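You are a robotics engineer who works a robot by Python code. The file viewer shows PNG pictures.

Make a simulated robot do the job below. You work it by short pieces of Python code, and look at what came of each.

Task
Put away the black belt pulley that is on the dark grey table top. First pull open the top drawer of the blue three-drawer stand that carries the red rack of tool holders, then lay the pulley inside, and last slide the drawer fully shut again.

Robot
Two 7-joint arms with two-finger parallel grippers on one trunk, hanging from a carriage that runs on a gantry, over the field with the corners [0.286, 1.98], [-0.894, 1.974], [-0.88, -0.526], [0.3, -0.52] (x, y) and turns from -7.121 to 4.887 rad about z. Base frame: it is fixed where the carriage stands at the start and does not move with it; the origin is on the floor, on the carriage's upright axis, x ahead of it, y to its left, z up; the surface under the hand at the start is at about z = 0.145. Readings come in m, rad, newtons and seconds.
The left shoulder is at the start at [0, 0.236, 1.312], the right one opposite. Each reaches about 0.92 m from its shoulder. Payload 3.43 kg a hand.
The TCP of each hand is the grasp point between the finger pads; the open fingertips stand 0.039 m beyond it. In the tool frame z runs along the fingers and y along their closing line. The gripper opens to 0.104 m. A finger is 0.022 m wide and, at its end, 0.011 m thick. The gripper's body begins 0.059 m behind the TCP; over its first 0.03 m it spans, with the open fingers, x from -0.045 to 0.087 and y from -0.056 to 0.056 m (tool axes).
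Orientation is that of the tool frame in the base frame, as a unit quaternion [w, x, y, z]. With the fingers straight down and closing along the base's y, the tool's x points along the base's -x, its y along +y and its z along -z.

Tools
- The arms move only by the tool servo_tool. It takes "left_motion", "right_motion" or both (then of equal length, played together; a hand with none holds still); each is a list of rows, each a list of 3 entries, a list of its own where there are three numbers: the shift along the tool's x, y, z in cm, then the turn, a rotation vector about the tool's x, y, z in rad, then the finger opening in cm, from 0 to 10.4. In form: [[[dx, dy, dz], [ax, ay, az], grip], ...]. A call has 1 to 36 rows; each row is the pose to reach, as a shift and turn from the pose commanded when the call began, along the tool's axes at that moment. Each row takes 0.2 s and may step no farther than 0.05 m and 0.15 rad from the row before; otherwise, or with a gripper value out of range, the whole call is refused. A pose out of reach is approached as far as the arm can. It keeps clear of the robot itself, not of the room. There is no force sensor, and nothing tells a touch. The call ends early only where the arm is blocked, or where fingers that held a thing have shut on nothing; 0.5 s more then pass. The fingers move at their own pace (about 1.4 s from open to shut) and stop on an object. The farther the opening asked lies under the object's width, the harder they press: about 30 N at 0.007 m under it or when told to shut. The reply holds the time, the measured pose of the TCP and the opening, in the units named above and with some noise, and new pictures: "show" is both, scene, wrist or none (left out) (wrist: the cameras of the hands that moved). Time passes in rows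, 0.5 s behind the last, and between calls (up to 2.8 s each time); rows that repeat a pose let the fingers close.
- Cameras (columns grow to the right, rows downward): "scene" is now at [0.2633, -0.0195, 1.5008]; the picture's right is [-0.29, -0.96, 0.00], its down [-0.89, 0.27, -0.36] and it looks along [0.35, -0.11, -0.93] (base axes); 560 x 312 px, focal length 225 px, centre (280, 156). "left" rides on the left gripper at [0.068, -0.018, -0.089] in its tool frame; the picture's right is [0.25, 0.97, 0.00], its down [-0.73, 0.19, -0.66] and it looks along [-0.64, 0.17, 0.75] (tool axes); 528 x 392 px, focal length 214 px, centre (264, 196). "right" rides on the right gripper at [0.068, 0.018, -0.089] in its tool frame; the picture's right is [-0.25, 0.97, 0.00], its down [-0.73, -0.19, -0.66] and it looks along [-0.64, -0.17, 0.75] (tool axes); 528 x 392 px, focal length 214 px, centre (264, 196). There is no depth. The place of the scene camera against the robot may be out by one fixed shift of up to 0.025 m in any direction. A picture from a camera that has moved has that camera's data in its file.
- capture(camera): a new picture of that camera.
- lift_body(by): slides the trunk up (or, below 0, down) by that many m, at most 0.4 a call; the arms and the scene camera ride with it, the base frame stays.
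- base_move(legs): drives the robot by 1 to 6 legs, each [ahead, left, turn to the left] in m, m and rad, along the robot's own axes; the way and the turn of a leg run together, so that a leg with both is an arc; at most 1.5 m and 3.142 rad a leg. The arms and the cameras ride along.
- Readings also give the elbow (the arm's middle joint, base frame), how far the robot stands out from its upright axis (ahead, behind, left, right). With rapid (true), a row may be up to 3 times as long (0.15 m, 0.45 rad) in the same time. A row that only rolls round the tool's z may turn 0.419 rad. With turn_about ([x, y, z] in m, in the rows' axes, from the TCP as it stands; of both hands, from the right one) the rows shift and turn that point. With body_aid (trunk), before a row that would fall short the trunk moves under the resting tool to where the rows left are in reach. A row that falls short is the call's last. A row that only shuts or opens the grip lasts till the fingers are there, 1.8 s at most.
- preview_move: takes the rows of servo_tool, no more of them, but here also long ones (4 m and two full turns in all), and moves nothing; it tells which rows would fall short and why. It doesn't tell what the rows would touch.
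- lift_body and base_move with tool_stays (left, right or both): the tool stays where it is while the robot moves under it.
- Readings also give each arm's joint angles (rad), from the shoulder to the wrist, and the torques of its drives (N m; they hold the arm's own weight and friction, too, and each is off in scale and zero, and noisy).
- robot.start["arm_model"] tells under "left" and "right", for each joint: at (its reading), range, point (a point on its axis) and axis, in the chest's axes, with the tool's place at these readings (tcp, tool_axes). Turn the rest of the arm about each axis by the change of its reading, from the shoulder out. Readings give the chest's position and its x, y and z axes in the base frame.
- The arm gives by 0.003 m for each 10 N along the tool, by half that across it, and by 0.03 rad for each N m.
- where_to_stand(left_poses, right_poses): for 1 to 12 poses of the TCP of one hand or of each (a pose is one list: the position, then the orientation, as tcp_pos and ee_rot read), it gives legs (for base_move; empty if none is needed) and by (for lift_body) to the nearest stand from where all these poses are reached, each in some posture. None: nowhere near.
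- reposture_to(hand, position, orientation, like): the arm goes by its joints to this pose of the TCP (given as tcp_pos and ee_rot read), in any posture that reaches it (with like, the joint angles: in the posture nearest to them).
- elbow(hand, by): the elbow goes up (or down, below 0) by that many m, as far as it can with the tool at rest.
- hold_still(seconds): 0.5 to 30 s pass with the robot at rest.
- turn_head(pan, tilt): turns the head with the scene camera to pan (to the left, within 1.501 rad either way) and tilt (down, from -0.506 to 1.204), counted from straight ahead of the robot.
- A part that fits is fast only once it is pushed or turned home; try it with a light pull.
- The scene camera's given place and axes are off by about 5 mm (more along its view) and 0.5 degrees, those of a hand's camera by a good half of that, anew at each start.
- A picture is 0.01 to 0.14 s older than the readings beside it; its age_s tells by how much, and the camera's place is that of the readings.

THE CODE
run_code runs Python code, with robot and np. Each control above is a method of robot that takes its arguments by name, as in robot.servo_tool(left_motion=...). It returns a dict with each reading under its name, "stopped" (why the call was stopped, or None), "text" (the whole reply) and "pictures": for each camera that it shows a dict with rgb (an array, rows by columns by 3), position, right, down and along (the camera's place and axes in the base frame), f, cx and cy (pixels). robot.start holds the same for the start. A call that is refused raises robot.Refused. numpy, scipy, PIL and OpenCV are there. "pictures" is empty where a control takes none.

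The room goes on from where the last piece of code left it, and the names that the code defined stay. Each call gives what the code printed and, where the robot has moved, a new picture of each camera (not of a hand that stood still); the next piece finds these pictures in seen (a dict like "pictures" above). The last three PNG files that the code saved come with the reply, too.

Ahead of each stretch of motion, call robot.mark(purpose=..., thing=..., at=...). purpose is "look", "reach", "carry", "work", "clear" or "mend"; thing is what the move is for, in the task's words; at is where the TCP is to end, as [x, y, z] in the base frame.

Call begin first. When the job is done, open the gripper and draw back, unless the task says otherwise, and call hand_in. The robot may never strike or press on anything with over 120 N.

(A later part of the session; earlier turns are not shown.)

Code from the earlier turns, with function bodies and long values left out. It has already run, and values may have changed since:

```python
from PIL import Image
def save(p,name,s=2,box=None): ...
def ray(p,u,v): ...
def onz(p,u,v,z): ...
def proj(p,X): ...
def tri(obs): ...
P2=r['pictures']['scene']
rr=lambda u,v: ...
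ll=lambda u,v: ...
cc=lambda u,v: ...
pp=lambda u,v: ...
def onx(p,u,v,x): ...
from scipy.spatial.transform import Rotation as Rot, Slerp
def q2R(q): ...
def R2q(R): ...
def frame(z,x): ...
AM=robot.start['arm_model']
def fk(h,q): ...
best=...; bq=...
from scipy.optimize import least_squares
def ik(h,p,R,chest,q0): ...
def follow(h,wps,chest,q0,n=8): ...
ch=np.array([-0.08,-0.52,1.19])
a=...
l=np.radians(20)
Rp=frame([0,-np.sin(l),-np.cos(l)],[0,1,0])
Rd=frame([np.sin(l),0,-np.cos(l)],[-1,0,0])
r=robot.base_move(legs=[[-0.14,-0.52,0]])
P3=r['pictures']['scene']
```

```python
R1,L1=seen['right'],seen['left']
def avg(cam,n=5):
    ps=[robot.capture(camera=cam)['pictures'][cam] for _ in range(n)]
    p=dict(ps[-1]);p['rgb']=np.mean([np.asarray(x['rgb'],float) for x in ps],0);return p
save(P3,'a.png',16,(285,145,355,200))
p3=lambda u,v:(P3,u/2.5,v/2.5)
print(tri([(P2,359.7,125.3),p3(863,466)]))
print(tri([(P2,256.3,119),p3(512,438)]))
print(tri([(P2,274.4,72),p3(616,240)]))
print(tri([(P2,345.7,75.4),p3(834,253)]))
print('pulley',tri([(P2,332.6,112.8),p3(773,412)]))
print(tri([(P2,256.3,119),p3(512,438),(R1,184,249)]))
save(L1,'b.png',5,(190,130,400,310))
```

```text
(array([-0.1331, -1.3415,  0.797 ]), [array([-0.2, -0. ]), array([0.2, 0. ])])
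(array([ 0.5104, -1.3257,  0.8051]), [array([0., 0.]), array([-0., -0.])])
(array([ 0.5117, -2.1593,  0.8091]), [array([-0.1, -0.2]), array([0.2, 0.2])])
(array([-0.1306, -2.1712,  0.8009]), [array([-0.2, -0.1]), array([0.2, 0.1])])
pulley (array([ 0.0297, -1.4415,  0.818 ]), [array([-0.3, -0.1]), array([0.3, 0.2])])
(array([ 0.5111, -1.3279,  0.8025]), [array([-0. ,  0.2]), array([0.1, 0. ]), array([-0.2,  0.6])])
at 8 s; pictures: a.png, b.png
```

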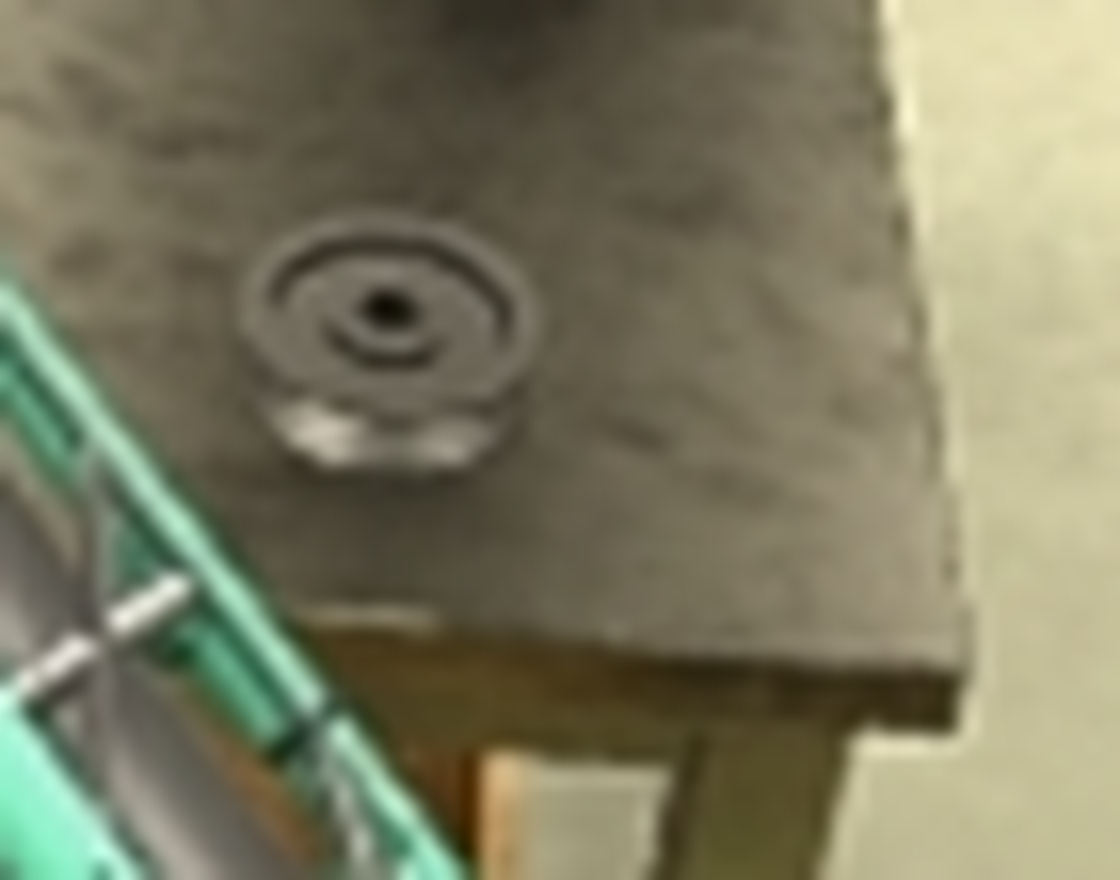

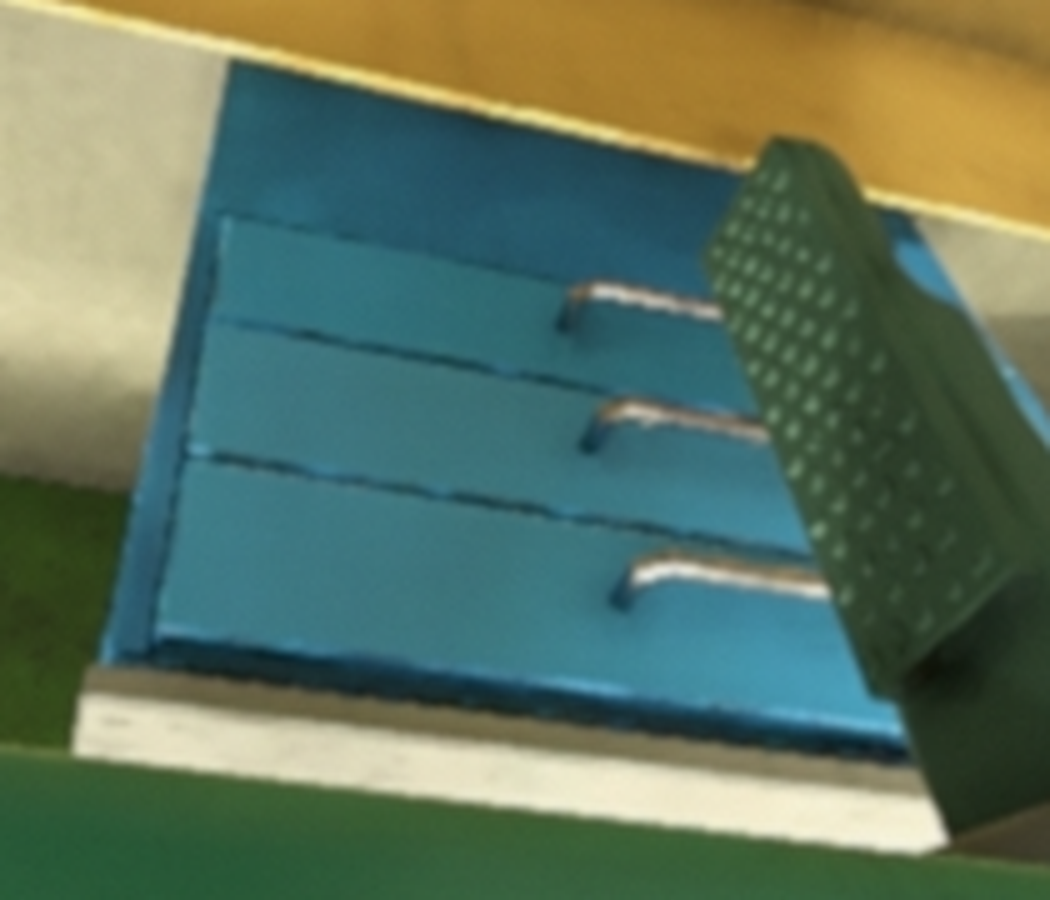

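```python
r=robot.lift_body(by=-0.13)
r=robot.turn_head(pan=0.45,tilt=1.0)
print(r['text'])
P4=r['pictures']['scene']
save(P4,'a.png',2.5)
from scipy.interpolate import PchipInterpolator
def pose(r,h): return np.array(r[h+'_tcp_pos'],float),q2R(r[h+'_ee_rot'])
def path(p0,R0,g0,wps,v=0.04,w=0.12,n=None,ease=True):
    """wps: list of (p,R,grip cm); smooth curve through them -> list of (p,R,g)"""
    P=[np.array(p0)]+[np.array(x[0],float) for x in wps];Rs=[R0]+[x[1] for x in wps];G=[g0]+[x[2] for x in wps]
    rv=[Rot.from_matrix(R0.T@R).as_rotvec() for R in Rs]
    s=[0]
    for i in range(1,len(P)):
        s.append(s[-1]+max(np.linalg.norm(P[i]-P[i-1])/v,Rot.from_matrix(Rs[i-1].T@Rs[i]).magnitude()/w,0.2))
    f=PchipInterpolator(s,np.c_[P,rv,G])
    N=n or int(np.ceil(s[-1]+(1.6 if ease else 0)))
    wt=np.ones(N)
    if ease and N>=4: wt[0]=wt[-1]=0.4;wt[1]=wt[-2]=0.8
    ts=np.cumsum(wt)/wt.sum()*s[-1]
    return [(x[:3],R0@Rot.from_rotvec(x[3:6]).as_matrix(),float(np.clip(x[6],0,10.4))) for x in f(np.minimum(ts,s[-1]))]
def rows(p0,R0,pts):
    return [[(R0.T@(p-p0)*100).tolist(),Rot.from_matrix(R0.T@R).as_rotvec().tolist(),g] for p,R,g in pts]
def chk(p0,R0,pts):
    a=[(p0,R0,0)]+pts
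    return len(pts),max(np.linalg.norm(a[i+1][0]-a[i][0]) for i in range(len(pts))),max(Rot.from_matrix(a[i][1].T@a[i+1][1]).magnitude() for i in range(len(pts)))
a=np.radians(25);Rh=frame([np.cos(a),0,-np.sin(a)],[0,1,0])
H=np.array([0.536,-0.222,0.801])
pl,Rl=pose(r,'left')
for sx in (1,-1):
    Rh=frame([np.cos(a),0,-np.sin(a)],[0,sx,0])
    pts=path(pl,Rl,10.4,[(H-Rh[:,2]*0.17,Rh,5.0),(H-Rh[:,2]*0.09,Rh,4.5)]);print(chk(pl,Rl,pts))
    print(robot.preview_move(left_motion=rows(pl,Rl,pts+[(H-Rh[:,2]*0.015,Rh,4.5),(H-Rh[:,2]*0.015-[0.28,0,0],Rh,0)]))['text'])
```

```text
t: 12.4
left_tcp_pos: [0.1887, -0.5396, 0.9314]
left_ee_rot: [0.0, -0.002, 1.0, 0.0]
left_grip_width: 0.1037
left_joint angles: [-0.66, -0.599, 1.634, 1.028, 1.306, -2.871, 1.965]
left_joint torques: [1.57, 10.2, 16.74, 10.09, -0.02, 0.2, -0.06]
left_elbow: [-0.0885, -0.3289, 1.0008]
right_tcp_pos: [0.2148, -1.0543, 0.8787]
right_ee_rot: [0.001, -0.002, 1.0, -0.001]
right_grip_width: 0.1041
right_joint angles: [0.7, -0.204, 1.052, 1.216, 1.827, 2.88, 1.129]
right_joint torques: [-3.3, 19.97, 17.83, 9.77, 0.14, 0.17, -0.18]
right_elbow: [-0.0537, -0.8307, 0.9451]
trunk travel left (down, up): [-0.195, 0.445]
robot x, y, heading: [-0.1406, -0.5196, 0.006]
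stands out: [0.415, 0.161, 0.377, 0.6]
chest position: [-0.1401, -0.5216, 1.1858]
chest axes: [[1.0, 0.003, 0.0], [-0.003, 1.0, 0.0], [0.0, 0.0, 1.0]]
head pan, tilt: [0.449, 0.998]
(20, np.float64(0.034325806584174105), 0.1970643982739894)
every row is in reach
(20, np.float64(0.034230072284961936), 0.19647872252560852)
every row is in reach
at 12 s; pictures: scene, right, left, a.png
```

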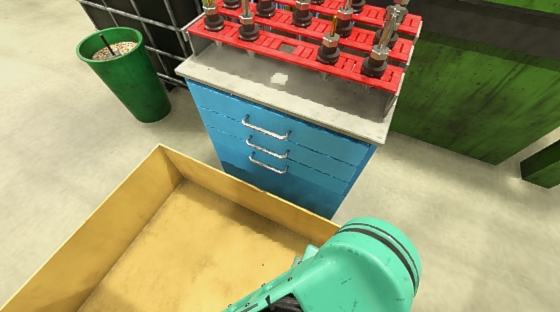

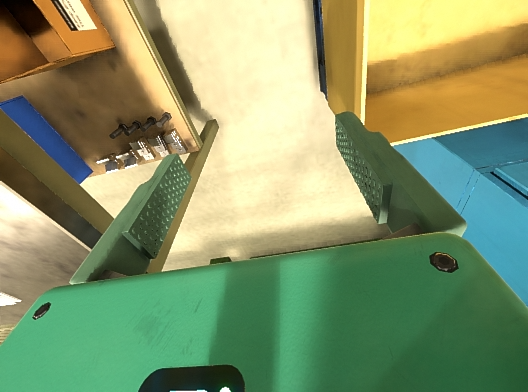

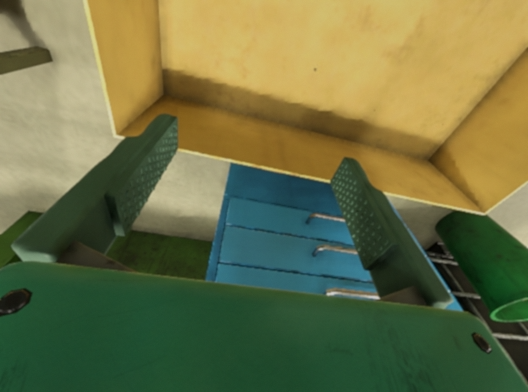

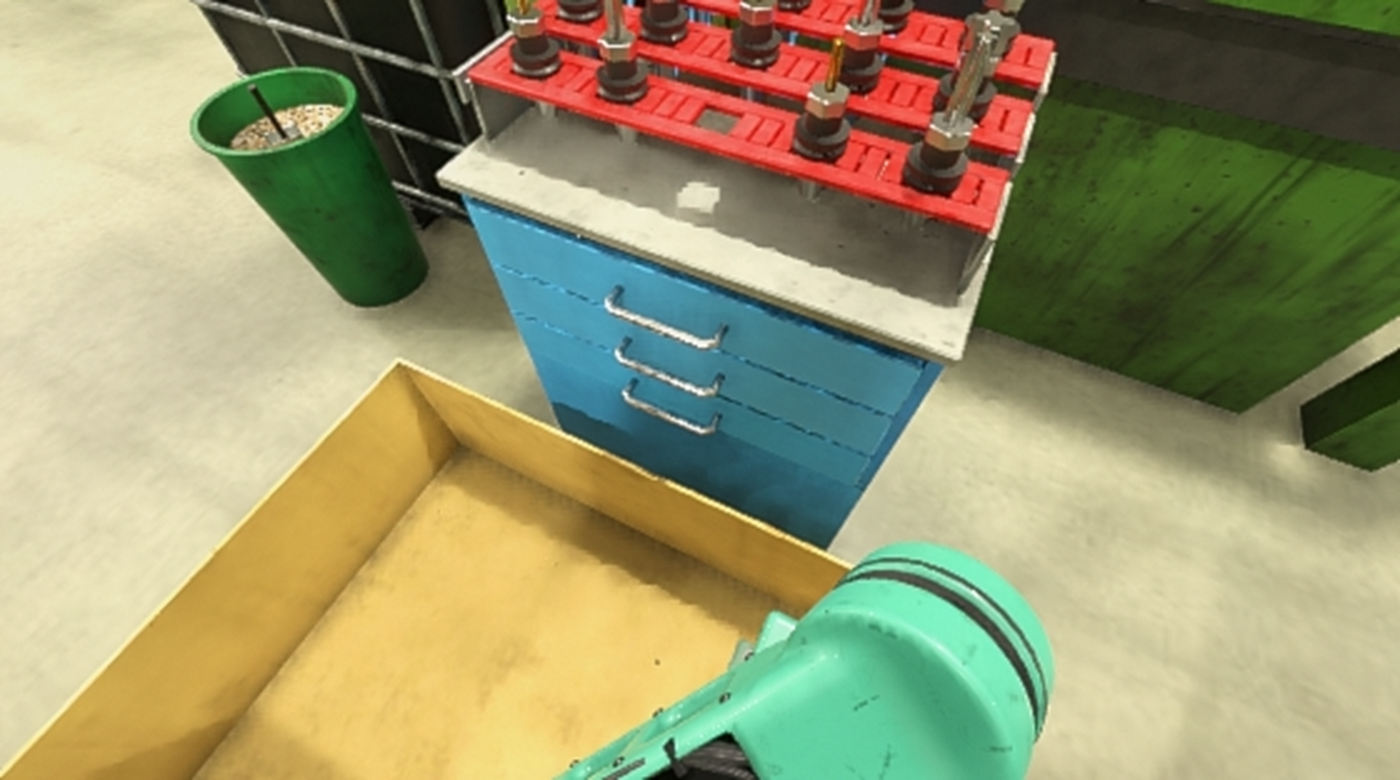

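```python
def path(p0,R0,g0,wps,v=0.04,w=0.12,n=None,ease=True):
    P=[np.array(p0)]+[np.array(x[0],float) for x in wps];Rs=[R0]+[x[1] for x in wps];G=[g0]+[x[2] for x in wps]
    rv=[Rot.from_matrix(R0.T@R).as_rotvec() for R in Rs]
    s=[0]
    for i in range(1,len(P)):
        s.append(s[-1]+max(np.linalg.norm(P[i]-P[i-1])/v,Rot.from_matrix(Rs[i-1].T@Rs[i]).magnitude()/w,0.2))
    f=PchipInterpolator(s,np.c_[P,rv,G])
    u=np.linspace(0,s[-1],400);X=f(u);Q=Rot.from_rotvec(X[:,3:6])
    ds=np.maximum(np.linalg.norm(np.diff(X[:,:3],axis=0),axis=1)/v,(Q[:-1].inv()*Q[1:]).magnitude()/w)+1e-9
    L=np.r_[0,np.cumsum(ds)]
    N=n or int(np.ceil(L[-1]+(1.6 if ease and L[-1]>1.4 else 0)))
    wt=np.ones(N)
    if ease and N>=4: wt[0]=wt[-1]=0.4;wt[1]=wt[-2]=0.8
    ts=np.interp(np.cumsum(wt)/wt.sum()*L[-1],L,u)
    return [(x[:3],R0@Rot.from_rotvec(x[3:6]).as_matrix(),float(np.clip(x[6],0,10.4))) for x in f(ts)]
p4=lambda u,v:(P4,u/2.5,v/2.5); l1=lambda u,v:(L1,190+u/5,130+v/5)
print(tri([rr(688,542),ll(357,424),l1(642,570)]),tri([rr(688,542),ll(357,424),l1(642,570),p4(713,344)]))
print(tri([ll(710,553),p4(618,289)]))
Rh=frame([np.cos(a),0,-np.sin(a)],[0,-1,0])
pts=path(pl,Rl,10.4,[(H-Rh[:,2]*0.16+[0,-0.015,0],Rh,5.0),(H-Rh[:,2]*0.08,Rh,4.5)]);print(chk(pl,Rl,pts))
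robot.mark(purpose="reach", thing="handle of the top drawer", at=(H-Rh[:,2]*0.015).tolist())
r=robot.servo_tool(left_motion=rows(pl,Rl,pts));print(r['text'])
```

```text
(array([ 0.5415, -0.2988,  0.8016]), [array([-0. ,  0.8]), array([ 0.1, -0.6]), array([0.1, 0. ])]) (array([ 0.5435, -0.2999,  0.8014]), [array([-1.1,  1.9]), array([-0.2,  0.1]), array([-0.6,  0.3]), array([-1.4,  0.9])])
(array([ 0.5798, -0.1408,  0.8014]), [array([ 0. , -0.6]), array([ 0.1, -0.4])])
(21, np.float64(0.03894789748940734), 0.11688371664838763)
t: 17.3
left_tcp_pos: [0.4623, -0.2215, 0.8354]
left_ee_rot: [0.38, -0.595, 0.597, -0.381]
left_grip_width: 0.0446
left_joint angles: [0.154, -0.258, 0.529, 1.511, 0.435, -0.775, 1.52]
left_joint torques: [1.22, 11.25, 14.92, 12.37, 0.06, 1.09, 0.02]
left_elbow: [-0.1047, -0.2813, 0.8815]
right_tcp_pos: [0.2146, -1.0543, 0.8787]
right_ee_rot: [0.001, -0.002, 1.0, -0.001]
right_grip_width: 0.1041
right_joint angles: [0.7, -0.204, 1.051, 1.218, 1.829, 2.88, 1.129]
right_joint torques: [-2.93, 20.07, 18.36, 9.9, 0.18, 0.21, -0.21]
right_elbow: [-0.0537, -0.8307, 0.9451]
left joints allow a turn about the tool's z of: [4.538, -1.396]
trunk travel left (down, up): [-0.195, 0.445]
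robot x, y, heading: [-0.1406, -0.5196, 0.006]
stands out: [0.644, 0.115, 0.352, 0.6]
chest position: [-0.1402, -0.5217, 1.1858]
chest axes: [[1.0, 0.003, -0.0001], [-0.003, 1.0, 0.0], [0.0001, 0.0, 1.0]]
head pan, tilt: [0.449, 0.998]
at 17 s; pictures: scene, left
```

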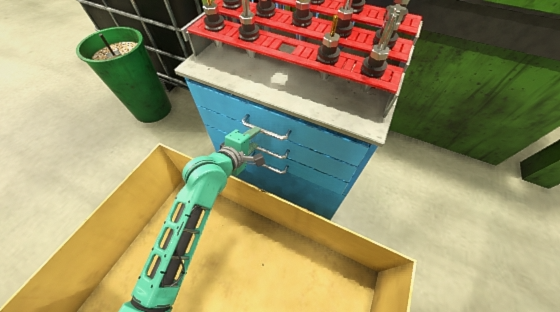

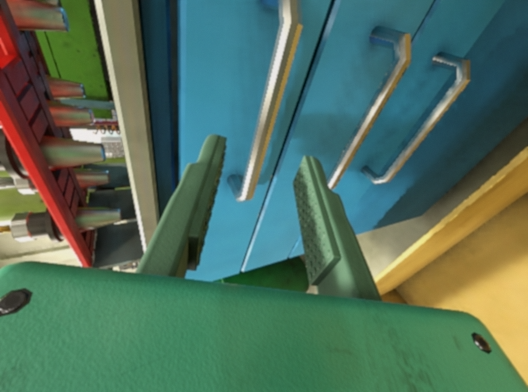

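```python
from PIL import ImageDraw
def overlay(p,lines,name,s=3,box=None):
    im=Image.fromarray(np.asarray(p['rgb']).astype(np.uint8));o=np.zeros(2)
    if box: im=im.crop(box);o=np.array(box[:2])
    im=im.resize((int(im.width*s),int(im.height*s)),Image.LANCZOS);d=ImageDraw.Draw(im)
    for ln in lines: d.line([tuple((proj(p,x)-o)*s) for x in ln],fill=(255,0,255),width=1)
    im.save(name)
L2=seen['left']
hl=[[[0.579,-0.303,z],[0.546,-0.303,z],[0.536,-0.293,z],[0.536,-0.15,z],[0.546,-0.14,z],[0.579,-0.14,z]] for z in (0.801,0.685,0.569)]
overlay(L2,hl+[[[0.579,-0.3,0.855],[0.579,0.108,0.855],[0.579,0.108,0.742],[0.579,-0.3,0.742]]],'a.png',3)
```

```text
at 17 s; pictures: a.png
```

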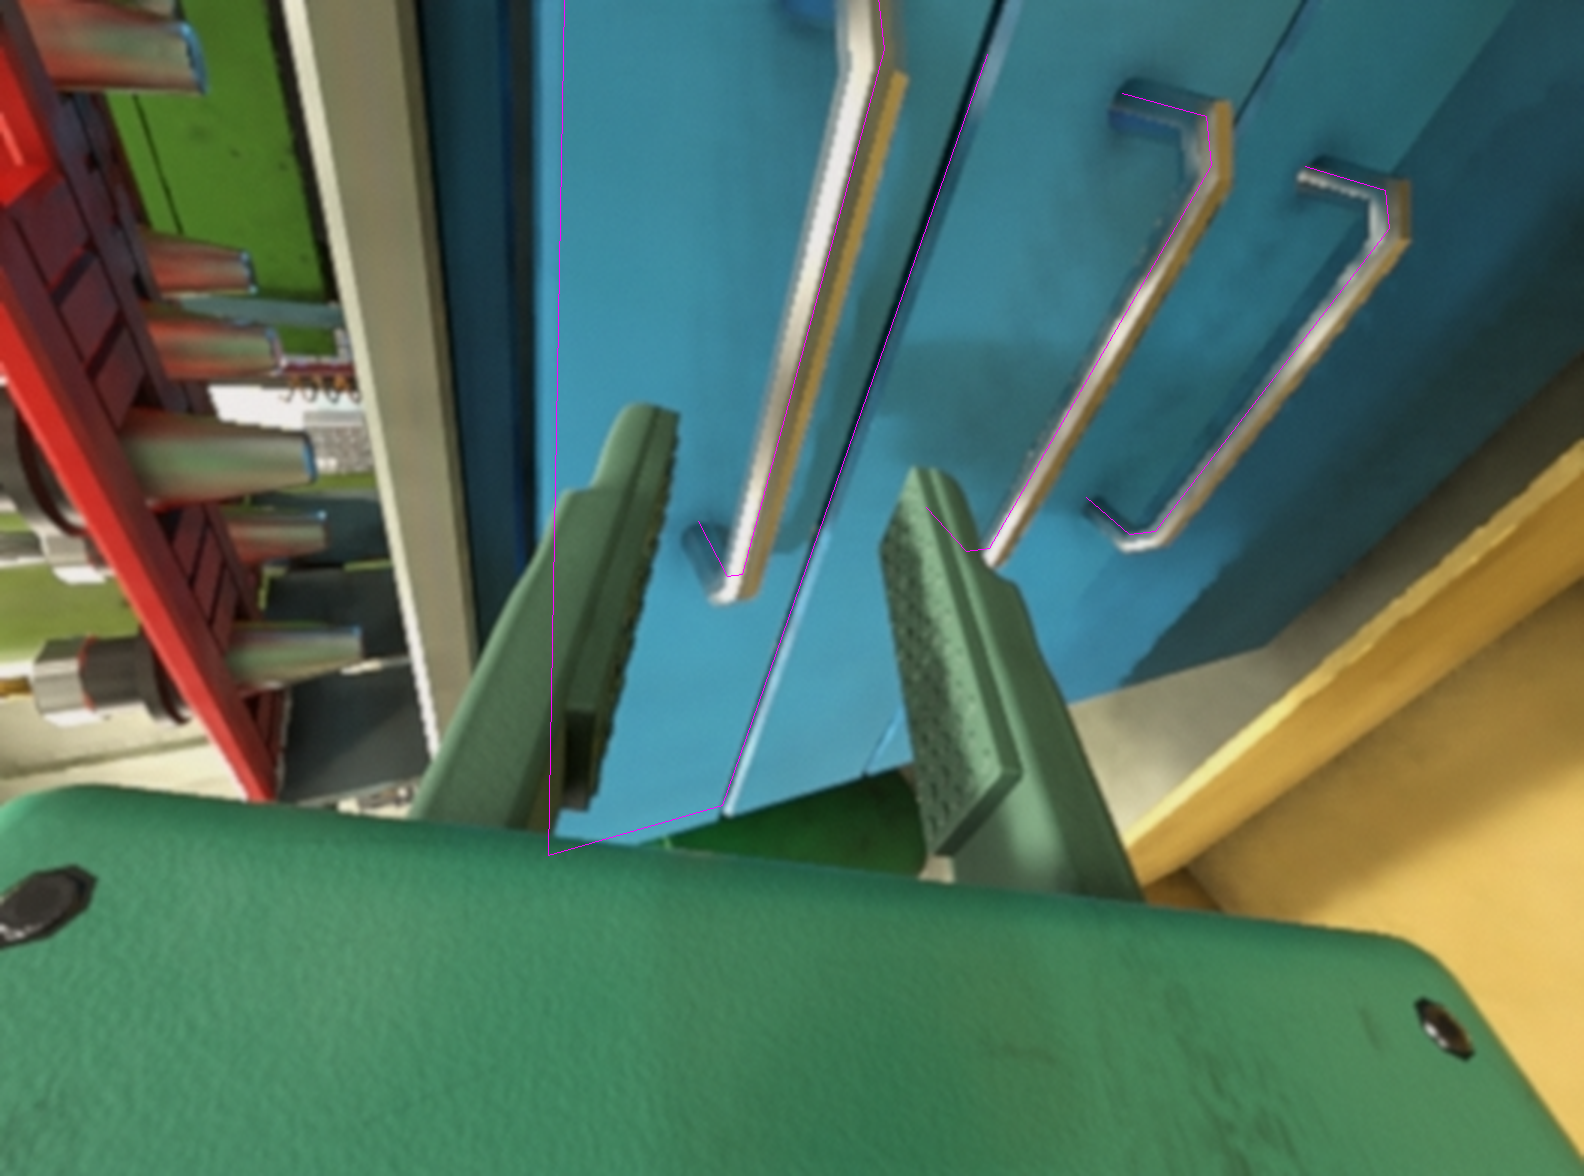

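```python
H=np.array([0.536,-0.221,0.802]);G=H-Rh[:,2]*0.015
pl,Rl=pose(r,'left')
pts=path(pl,Rl,4.5,[(G,Rh,3.2)],v=0.025)+[(G,Rh,0.0)]
r=robot.servo_tool(left_motion=rows(pl,Rl,pts));print(r['text'])
```

```text
t: 20.0
left_tcp_pos: [0.5239, -0.2226, 0.8057]
left_ee_rot: [-0.378, 0.598, -0.597, 0.378]
left_grip_width: 0.014
left_joint angles: [0.129, -0.028, 0.456, 1.257, 0.391, -0.661, 1.499]
left_joint torques: [-0.05, 20.74, 22.1, 17.76, 0.37, 2.71, -0.06]
left_elbow: [-0.0478, -0.2745, 0.8917]
right_tcp_pos: [0.2155, -1.0536, 0.8794]
right_ee_rot: [0.001, -0.002, 1.0, -0.001]
right_grip_width: 0.1041
right_joint angles: [0.7, -0.204, 1.052, 1.218, 1.829, 2.88, 1.129]
right_joint torques: [-3.1, 19.64, 18.79, 9.5, 0.13, 0.29, -0.25]
right_elbow: [-0.0537, -0.8307, 0.9451]
left joints allow a turn about the tool's z of: [4.538, -1.571]
trunk travel left (down, up): [-0.195, 0.445]
robot x, y, heading: [-0.1406, -0.5196, 0.006]
stands out: [0.693, 0.116, 0.349, 0.6]
chest position: [-0.1402, -0.522, 1.1852]
chest axes: [[1.0, 0.0031, -0.0005], [-0.0031, 1.0, -0.0001], [0.0005, 0.0001, 1.0]]
head pan, tilt: [0.449, 0.998]
at 20 s; pictures: scene, left
```

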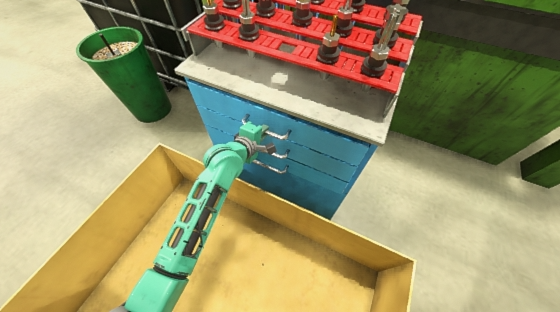

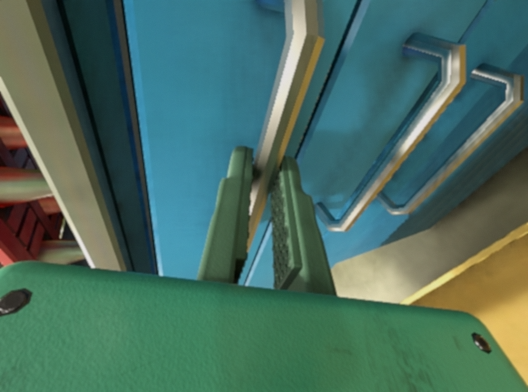

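```python
cmd={'left':(G.copy(),Rh.copy(),0.0)}
def go(h,pts,**k):
    global r
    p0,R0_,_=cmd[h];print(chk(p0,R0_,pts))
    r=robot.servo_tool(**{h+'_motion':rows(p0,R0_,pts)},**k);cmd[h]=pts[-1]
    print('stopped',r['stopped']);print(r['text']);print('cmd',pts[-1][0])
G0=G+[0,0,-0.002];out=np.array([-1,-0.0056,0])
robot.mark(purpose="work", thing="top drawer (pull open)", at=(G0+out*0.25).tolist())
go('left',path(*cmd['left'],[(G0+out*0.01,Rh,0),(G0+out*0.25,Rh,0)],v=0.02))
save(robot.capture(camera='scene')['pictures']['scene'],'a.png',2.5)
```

```text
(15, np.float64(0.018673738984974878), 0.0)
stopped None
t: 23.4
left_tcp_pos: [0.2753, -0.2246, 0.8062]
left_ee_rot: [-0.379, 0.597, -0.597, 0.379]
left_grip_width: 0.014
left_joint angles: [0.265, -0.846, 0.463, 2.018, 0.632, -0.654, 1.223]
left_joint torques: [0.49, 6.17, 16.67, 20.06, 1.2, 2.77, -0.09]
left_elbow: [-0.2843, -0.3257, 0.9117]
right_tcp_pos: [0.2166, -1.0545, 0.8793]
right_ee_rot: [0.001, -0.002, 1.0, -0.001]
right_grip_width: 0.1041
right_joint angles: [0.7, -0.209, 1.07, 1.204, 1.827, 2.88, 1.127]
right_joint torques: [-3.03, 19.98, 18.3, 10.14, 0.21, 0.05, -0.19]
right_elbow: [-0.0497, -0.8293, 0.9477]
left joints allow a turn about the tool's z of: [4.189, -1.92]
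trunk travel left (down, up): [-0.195, 0.445]
robot x, y, heading: [-0.1406, -0.5196, 0.006]
stands out: [0.445, 0.206, 0.356, 0.6]
chest position: [-0.1411, -0.5217, 1.1827]
chest axes: [[1.0, 0.0031, -0.0003], [-0.0031, 1.0, 0.0001], [0.0003, -0.0001, 1.0]]
head pan, tilt: [0.449, 0.998]
cmd [ 0.2724 -0.2224  0.8063]
at 23 s; pictures: scene, left, a.png
```

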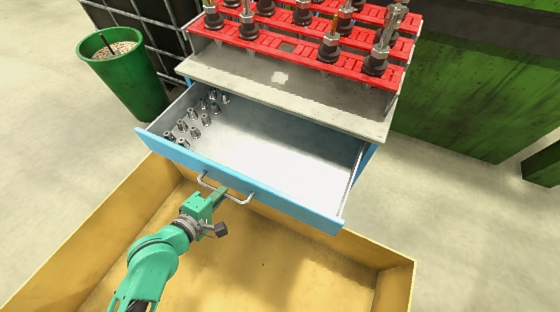

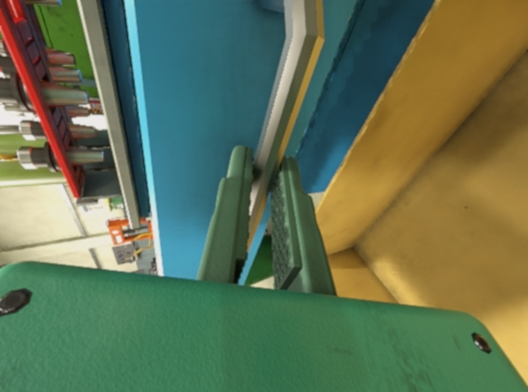

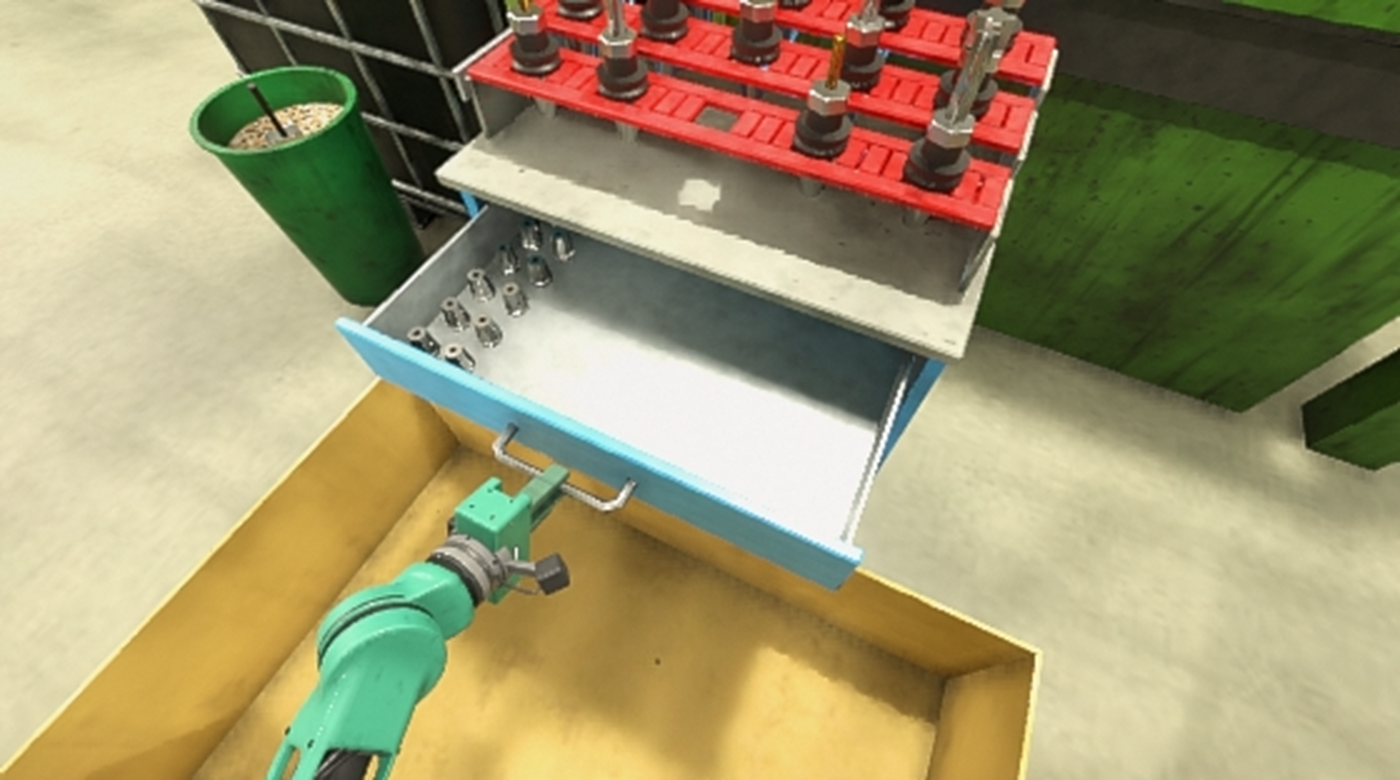

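```python
P5=avg('scene')
save(P5,'a.png',9,(125,70,265,170))
pr,Rr=pose(r,'right');cmd['right']=(pr,Rr,10.4)
def leanR(az,l):
    az=np.radians(az);l=np.radians(l);d=np.array([np.cos(az),np.sin(az),0])
    return frame(d*np.sin(l)+[0,0,-np.cos(l)],-d)
ch=np.array(r['chest position'])
for az,l,azd in ((-70,15,30),(-60,15,40),(-70,12,45)):
    Rp=leanR(az,l);Rd=leanR(azd,l);C=np.array([0.03,-1.441,0.812]);D=np.array([0.48,-0.39,0.767])
    w=[(C-Rp[:,2]*0.12,Rp),(C-Rp[:,2]*0.032,Rp),(C-Rp[:,2]*0.15,Rp),(D-Rd[:,2]*0.032+[0,0,0.15],Rd),(D-Rd[:,2]*0.032,Rd)]
    follow('right',w,ch,r['right_joint angles'])
    print(robot.preview_move(right_motion=rows(pr,Rr,[(p,R,10.4) for p,R in w]))['text'])
```

```text
right [1.34 0.69 0.35 0.97 2.41 2.18 2.27] err 0.0 elbow [-0.08 -1.01  1.01] d 0.62
   right [1.34 0.77 0.18 0.85 2.58 1.86 2.44] err 0.0 elbow [-0.08 -1.02  1.  ] d 0.655
   right [1.34 0.68 0.41 0.98 2.34 2.28 2.2 ] err 0.0 elbow [-0.08 -1.01  1.02] d 0.611
   right [-0.54  0.91  0.27  0.74  2.45  2.05  2.46] err 0.0 elbow [ 0.11 -0.61  1.06] d 0.658
   right [-0.54  0.89  0.08  0.67  2.65  1.64  2.66] err 0.0 elbow [ 0.1  -0.61  1.02] d 0.681
every row is in reach
   right [1.36 0.7  0.36 0.94 2.46 2.18 2.09] err 0.0 elbow [-0.09 -1.02  1.01] d 0.623
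   right [1.35 0.77 0.19 0.82 2.63 1.86 2.25] err 0.0 elbow [-0.08 -1.02  1.01] d 0.657
   right [1.37 0.69 0.42 0.95 2.4  2.28 2.02] err 0.0 elbow [-0.09 -1.02  1.02] d 0.615
   right [-0.52  0.92  0.28  0.73  2.5   2.05  2.28] err 0.0 elbow [ 0.11 -0.61  1.06] d 0.659
   right [-0.52  0.89  0.08  0.65  2.7   1.64  2.47] err 0.0 elbow [ 0.1  -0.62  1.02] d 0.682
every row is in reach
   right [1.34 0.78 0.31 0.89 2.39 2.21 2.25] err 0.0 elbow [-0.08 -1.02  1.03] d 0.637
   right [1.33 0.85 0.14 0.78 2.56 1.89 2.43] err 0.0 elbow [-0.08 -1.03  1.02] d 0.666
   right [1.34 0.77 0.37 0.89 2.32 2.31 2.19] err 0.0 elbow [-0.08 -1.03  1.03] d 0.629
   right [-0.52  0.99  0.28  0.59  2.51  2.05  2.19] err 0.0 elbow [ 0.12 -0.61  1.08] d 0.673
   right [-0.52  1.01  0.05  0.51  2.71  1.62  2.38] err 0.0 elbow [ 0.12 -0.61  1.05] d 0.694
every row is in reach
at 23 s; pictures: scene, a.png
```

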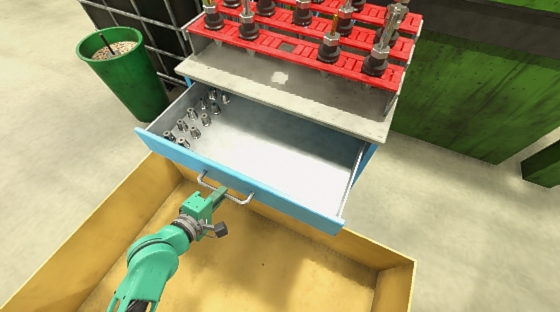

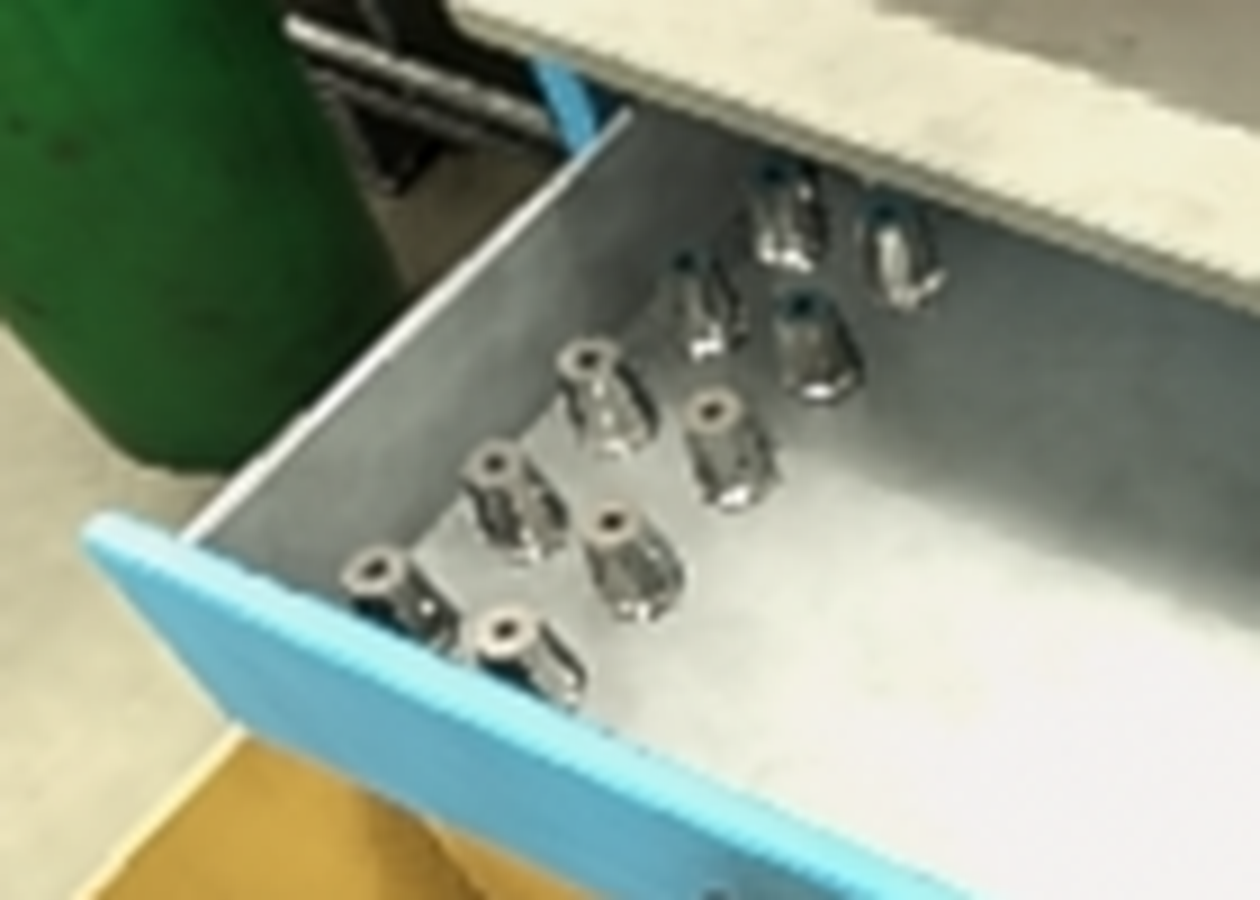

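```python
def ony(p,u,v,y):
    o,d=ray(p,u,v); return o+d*(y-o[1])/d[1]
p5=lambda u,v:(P5,125+u/9,70+v/9)
print('front top',onx(*p5(80,540),0.331),'front bottom',onx(*p5(228,722),0.331))
wtop=onz(*p5(200,533),0.84);print('wall',wtop,onz(*p5(200,533),0.83),onz(*p5(620,125),0.84))
for y in (0.075,0.085,0.095): print(y,ony(*p5(435,525),y),ony(*p5(545,420),y))
Rp=leanR(-65,15);C=np.array([0.03,-1.441,0.812])
robot.mark(purpose="reach", thing="black belt pulley", at=(C-Rp[:,2]*0.032).tolist())
Rm=Slerp([0,1],Rot.from_matrix([Rr,Rp]))(0.65).as_matrix()
go('right',path(*cmd['right'],[([0.08,-1.29,0.945],Rm,10.4),(C-Rp[:,2]*0.115,Rp,10.4)]))
```

```text
front top [0.331  0.0946 0.864 ] front bottom [0.331  0.1009 0.753 ]
wall [0.3605 0.0862 0.84  ] [0.3646 0.0966 0.83  ] [0.5956 0.0871 0.84  ]
0.075 [0.4304 0.075  0.7746] [0.4951 0.075  0.7708]
0.085 [0.4357 0.085  0.7636] [0.5016 0.085  0.7598]
0.095 [0.4409 0.095  0.7527] [0.508  0.095  0.7488]
(13, np.float64(0.03718290486723826), 0.10771909657145588)
stopped None
t: 27.1
left_tcp_pos: [0.273, -0.2245, 0.8061]
left_ee_rot: [-0.378, 0.598, -0.597, 0.379]
left_grip_width: 0.014
left_joint angles: [0.265, -0.773, 0.333, 2.086, 0.627, -0.67, 1.239]
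left_joint torques: [-0.09, 6.36, 16.04, 19.83, 1.34, 2.83, -0.15]
left_elbow: [-0.2819, -0.3252, 0.9079]
right_tcp_pos: [0.0166, -1.4137, 0.9221]
right_ee_rot: [0.11, 0.533, 0.836, -0.069]
right_grip_width: 0.1041
right_joint angles: [1.358, 0.614, 0.564, 0.77, 2.489, 2.091, 2.225]
right_joint torques: [-3.54, 33.74, 20.21, 10.18, 0.25, -0.14, -0.21]
right_elbow: [-0.0849, -1.009, 1.027]
right joints allow a turn about the tool's z of: [0.698, -5.236]
trunk travel left (down, up): [-0.195, 0.445]
robot x, y, heading: [-0.1406, -0.5196, 0.006]
stands out: [0.444, 0.208, 0.356, 0.937]
chest position: [-0.1402, -0.521, 1.1837]
chest axes: [[1.0, 0.0031, -0.0004], [-0.0031, 1.0, 0.0001], [0.0004, -0.0001, 1.0]]
head pan, tilt: [0.449, 0.998]
cmd [ 0.0174 -1.414   0.9231]
at 27 s; pictures: scene, right
```

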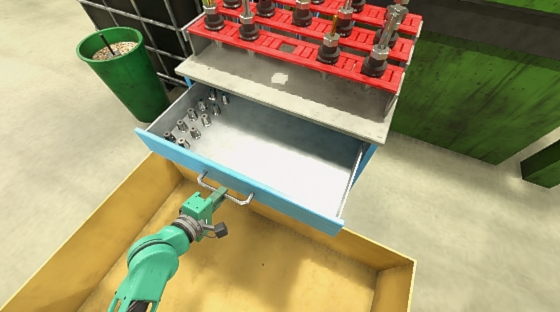

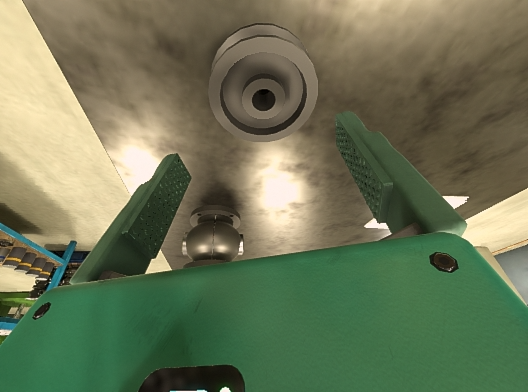

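```python
R2=seen['right']
save(R2,'a.png',8,(195,10,335,155))
print(tri([(R2,263.5,99.5),(P3,285+386/16,145+310/16),(P2,332.6,112.6)]))
for z in (0.79,0.80,0.81): print(z,onz(R2,36,0,z),onz(R2,130,194,z))
```

```text
(array([ 0.029 , -1.4247,  0.8293]), [array([5.6, 6.5]), array([0.7, 1.2]), array([ 0.3, -0.2])])
0.79 [-0.1352 -1.3948  0.79  ] [-0.1439 -1.6237  0.79  ]
0.8 [-0.1287 -1.3913  0.8   ] [-0.137  -1.6089  0.8   ]
0.81 [-0.1222 -1.3879  0.81  ] [-0.1301 -1.594   0.81  ]
at 27 s; pictures: a.png
```

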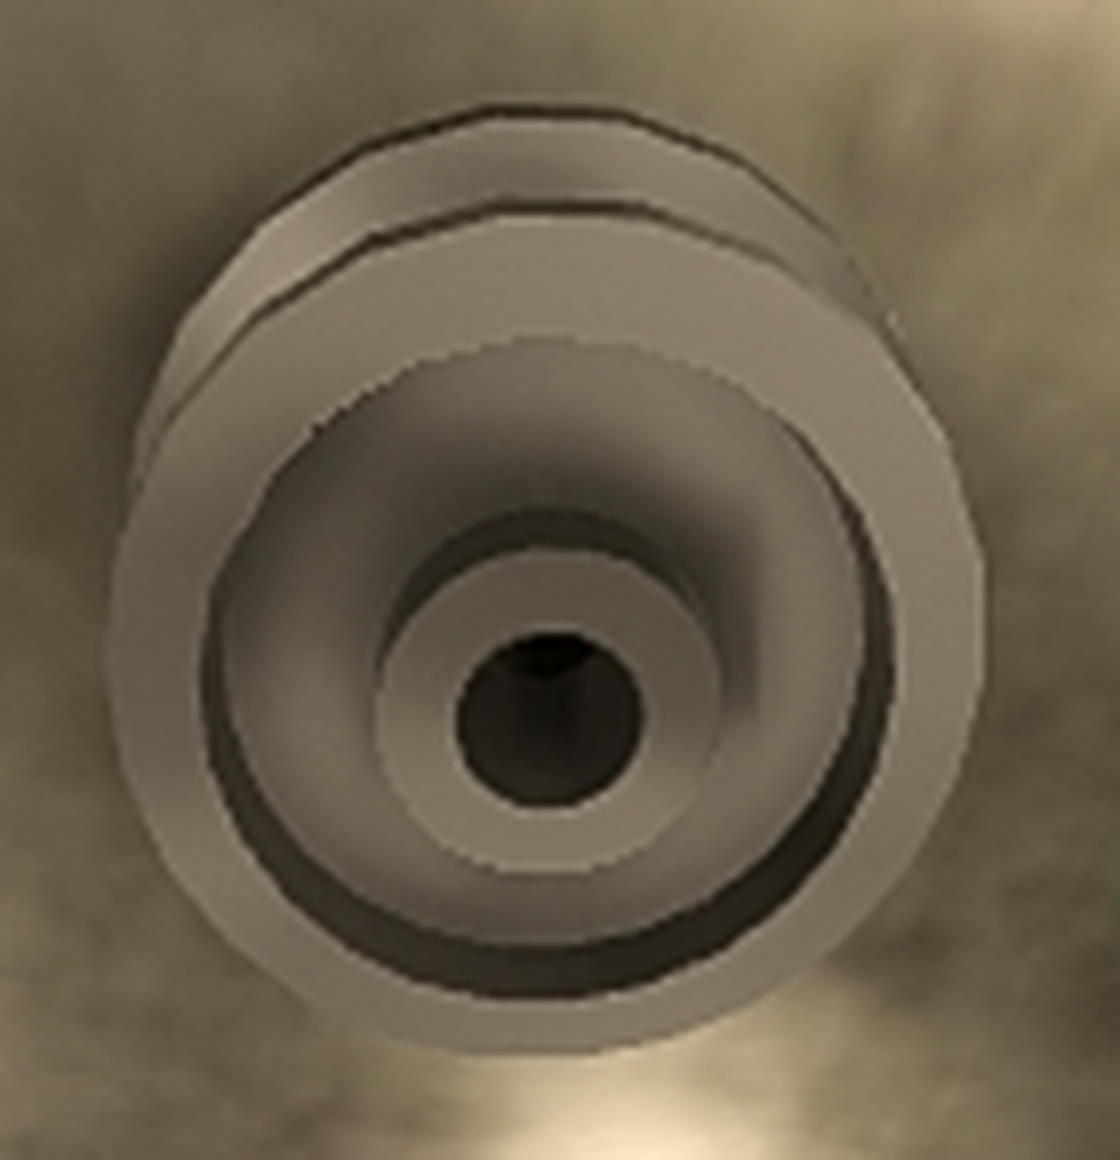

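```python
top=[(500,213),(640,213),(770,262),(880,340),(950,445),(985,570),(980,690),(945,805),(875,905),(790,982),(690,1032),(575,1057),(465,1055),(355,1025),(260,970),(180,890),(130,790),(108,680),(115,560),(165,435),(255,325),(372,250)]
top=[(195+u/8,10+v/8) for u,v in top]
bot=[(195+u/8,10+v/8) for u,v in [(495,103),(620,105),(735,152),(372,143),(265,215)]]
def fitp(p,top,bot,zt):
    def f(x):
        return [np.linalg.norm(onz(p,u,v,zt+x[3])[:2]-x[:2])-x[2] for u,v in top]+[np.linalg.norm(onz(p,u,v,zt)[:2]-x[:2])-x[2] for u,v in bot]
    s=least_squares(f,[0.03,-1.43,0.045,0.025]);return s.x,np.std(s.fun)
for zt in (0.79,0.80,0.81): print(zt,fitp(R2,top,bot,zt))
print(R2['position'])
pr,Rr=pose(r,'right')
fing=[[pr+Rr@np.array([sx*0.011,s*0.052,z]) for sx,z in ((1,0),(1,0.039),(-1,0.039),(-1,0))] for s in (1,-1)]
overlay(R2,fing+[[[-0.133,-1.35,0.8],[-0.1306,-2.165,0.8],[0.511,-2.16,0.8],[0.511,-1.5,0.8]]],'a.png',3)
# paper corners from the two right-hand views
print('paper',[onz(R1,u,v,0.8) for u,v in ((72,242),(17,206),(33,251))],[onz(R2,u,v,0.8) for u,v in ((468,196),(364,226))])
```

```text
0.79 (array([ 0.0262, -1.4285,  0.0476,  0.0257]), np.float64(0.0001947961232944847))
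0.8 (array([ 0.0247, -1.4233,  0.0452,  0.0244]), np.float64(0.00018508060592397843))
0.81 (array([ 0.0231, -1.4182,  0.0428,  0.0232]), np.float64(0.0001753650885518734))
[-0.0048 -1.3255  0.9905]
paper [array([ 0.4238, -1.5629,  0.8   ]), array([ 0.304 , -1.5719,  0.8   ]), array([ 0.4293, -1.6822,  0.8   ])] [array([ 0.4224, -1.5632,  0.8   ]), array([ 0.2935, -1.6877,  0.8   ])]
at 27 s; pictures: a.png
```

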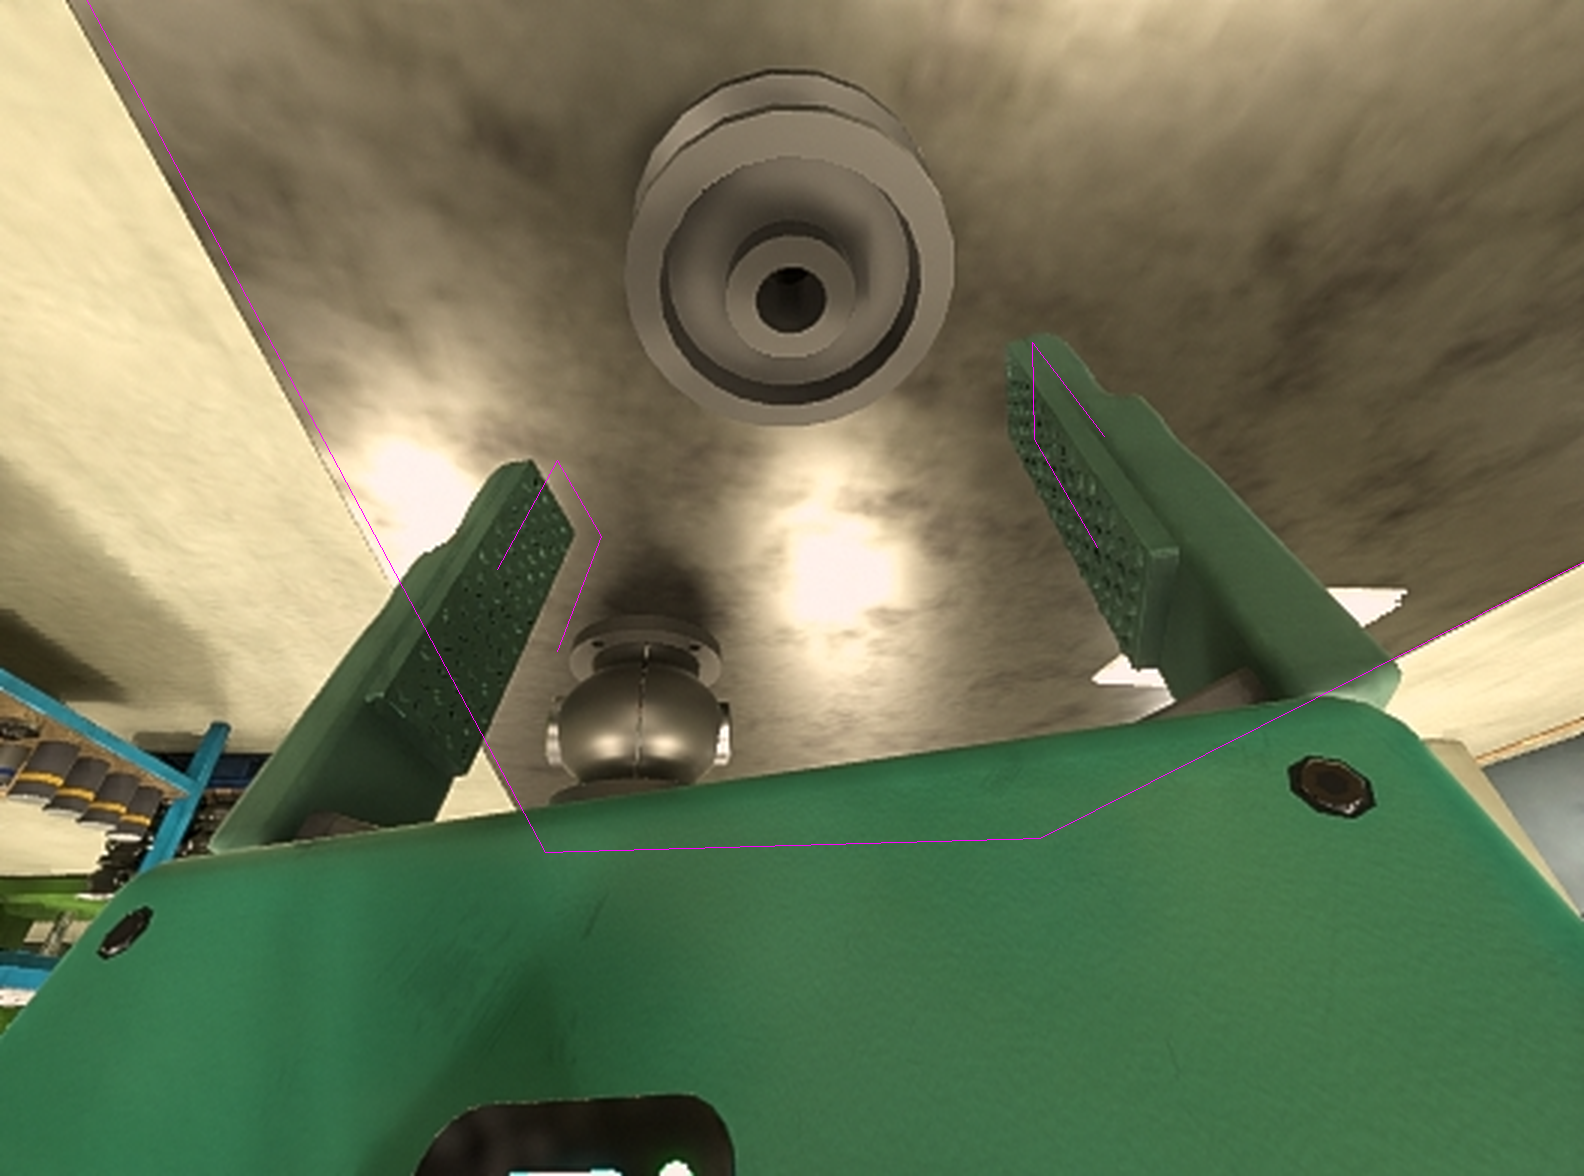

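```python
def corr(p,x):
    A=np.column_stack([p['right'],p['down'],p['along']]);q=dict(p)
    q['position']=np.array(p['position'])+A@x[:3];B=A@Rot.from_rotvec(x[3:]).as_matrix()
    q['right'],q['down'],q['along']=B.T;return q
tips=[((0.011,0.052),(1008,345)),((-0.011,0.052),(1008,437)),((0.011,-0.052),(531,460)),((-0.011,-0.052),(574,532))]
def f(x):
    q=corr(R2,x)
    return np.r_[np.concatenate([(proj(q,pr+Rr@np.array([a_,b_,0.039]))-np.array(uv)/3)/0.6 for (a_,b_),uv in tips]),x[:3]/0.003,x[3:]/0.005]
s=least_squares(f,np.zeros(6),x_scale=0.001);XR=s.x;print(XR,s.fun)
R2c=corr(R2,XR);R1c=corr(R1,XR)
for zt in (0.795,0.80,0.805): print(zt,fitp(R2c,top,bot,zt))
print(tri([(R1c,72,242),(R2c,469,196.7)]))
print(tri([(R2c,263.7,100),(P3,285+386/16,145+310/16)]))
print(tri([(P2,256.3,119),p3(512,438),(R1c,184,249)]))
```

```text
[ 0.005  -0.0003  0.0008 -0.0022  0.0053 -0.0037] [-1.262  -1.6722  0.7373  1.4747 -0.1981 -1.0648  1.2101  1.5838  1.6772
 -0.1047  0.2648 -0.4314  1.0511 -0.7305]
0.795 (array([ 0.0313, -1.4257,  0.0464,  0.025 ]), np.float64(0.00020157300805234902))
0.8 (array([ 0.0305, -1.4231,  0.0452,  0.0243]), np.float64(0.00019640778167596723))
0.805 (array([ 0.0297, -1.4205,  0.044 ,  0.0237]), np.float64(0.00019124255529916664))
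(array([ 0.4316, -1.5606,  0.7992]), [array([-0.8,  0.8]), array([-0.3, -1.2])])
(array([ 0.0301, -1.4135,  0.8438]), [array([3.9, 3.4]), array([0.7, 0.5])])
(array([ 0.5077, -1.3175,  0.8092]), [array([0.1, 0.1]), array([-0.3,  0.6]), array([-1.4,  1.1])])
at 27 s; pictures: none, as the robot has not moved
```

```python
C=np.array([0.0305,-1.423,0.819])
go('right',path(*cmd['right'],[(C-Rp[:,2]*0.057,Rp,10.4)],v=0.02))
```

```text
(5, np.float64(0.014615844361596046), 2.5311879933657543e-17)
stopped None
t: 28.5
left_tcp_pos: [0.2729, -0.2245, 0.8062]
left_ee_rot: [-0.379, 0.598, -0.597, 0.377]
left_grip_width: 0.014
left_joint angles: [0.264, -0.773, 0.333, 2.086, 0.62, -0.668, 1.244]
left_joint torques: [0.49, 6.55, 15.9, 19.63, 1.31, 2.88, -0.18]
left_elbow: [-0.2819, -0.3252, 0.9079]
right_tcp_pos: [0.0221, -1.4095, 0.8731]
right_ee_rot: [0.11, 0.534, 0.836, -0.07]
right_grip_width: 0.1041
right_joint angles: [1.346, 0.571, 0.504, 0.796, 2.546, 1.976, 2.295]
right_joint torques: [-3.07, 33.67, 19.91, 10.86, 0.24, -0.13, -0.2]
right_elbow: [-0.0808, -1.0003, 1.0033]
right joints allow a turn about the tool's z of: [0.698, -5.411]
trunk travel left (down, up): [-0.195, 0.445]
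robot x, y, heading: [-0.1406, -0.5196, 0.006]
stands out: [0.444, 0.208, 0.355, 0.933]
chest position: [-0.1403, -0.521, 1.1838]
chest axes: [[1.0, 0.0031, -0.0005], [-0.0031, 1.0, 0.0001], [0.0005, -0.0001, 1.0]]
head pan, tilt: [0.449, 0.998]
cmd [ 0.0243 -1.4096  0.8741]
at 28 s; pictures: scene, right
```

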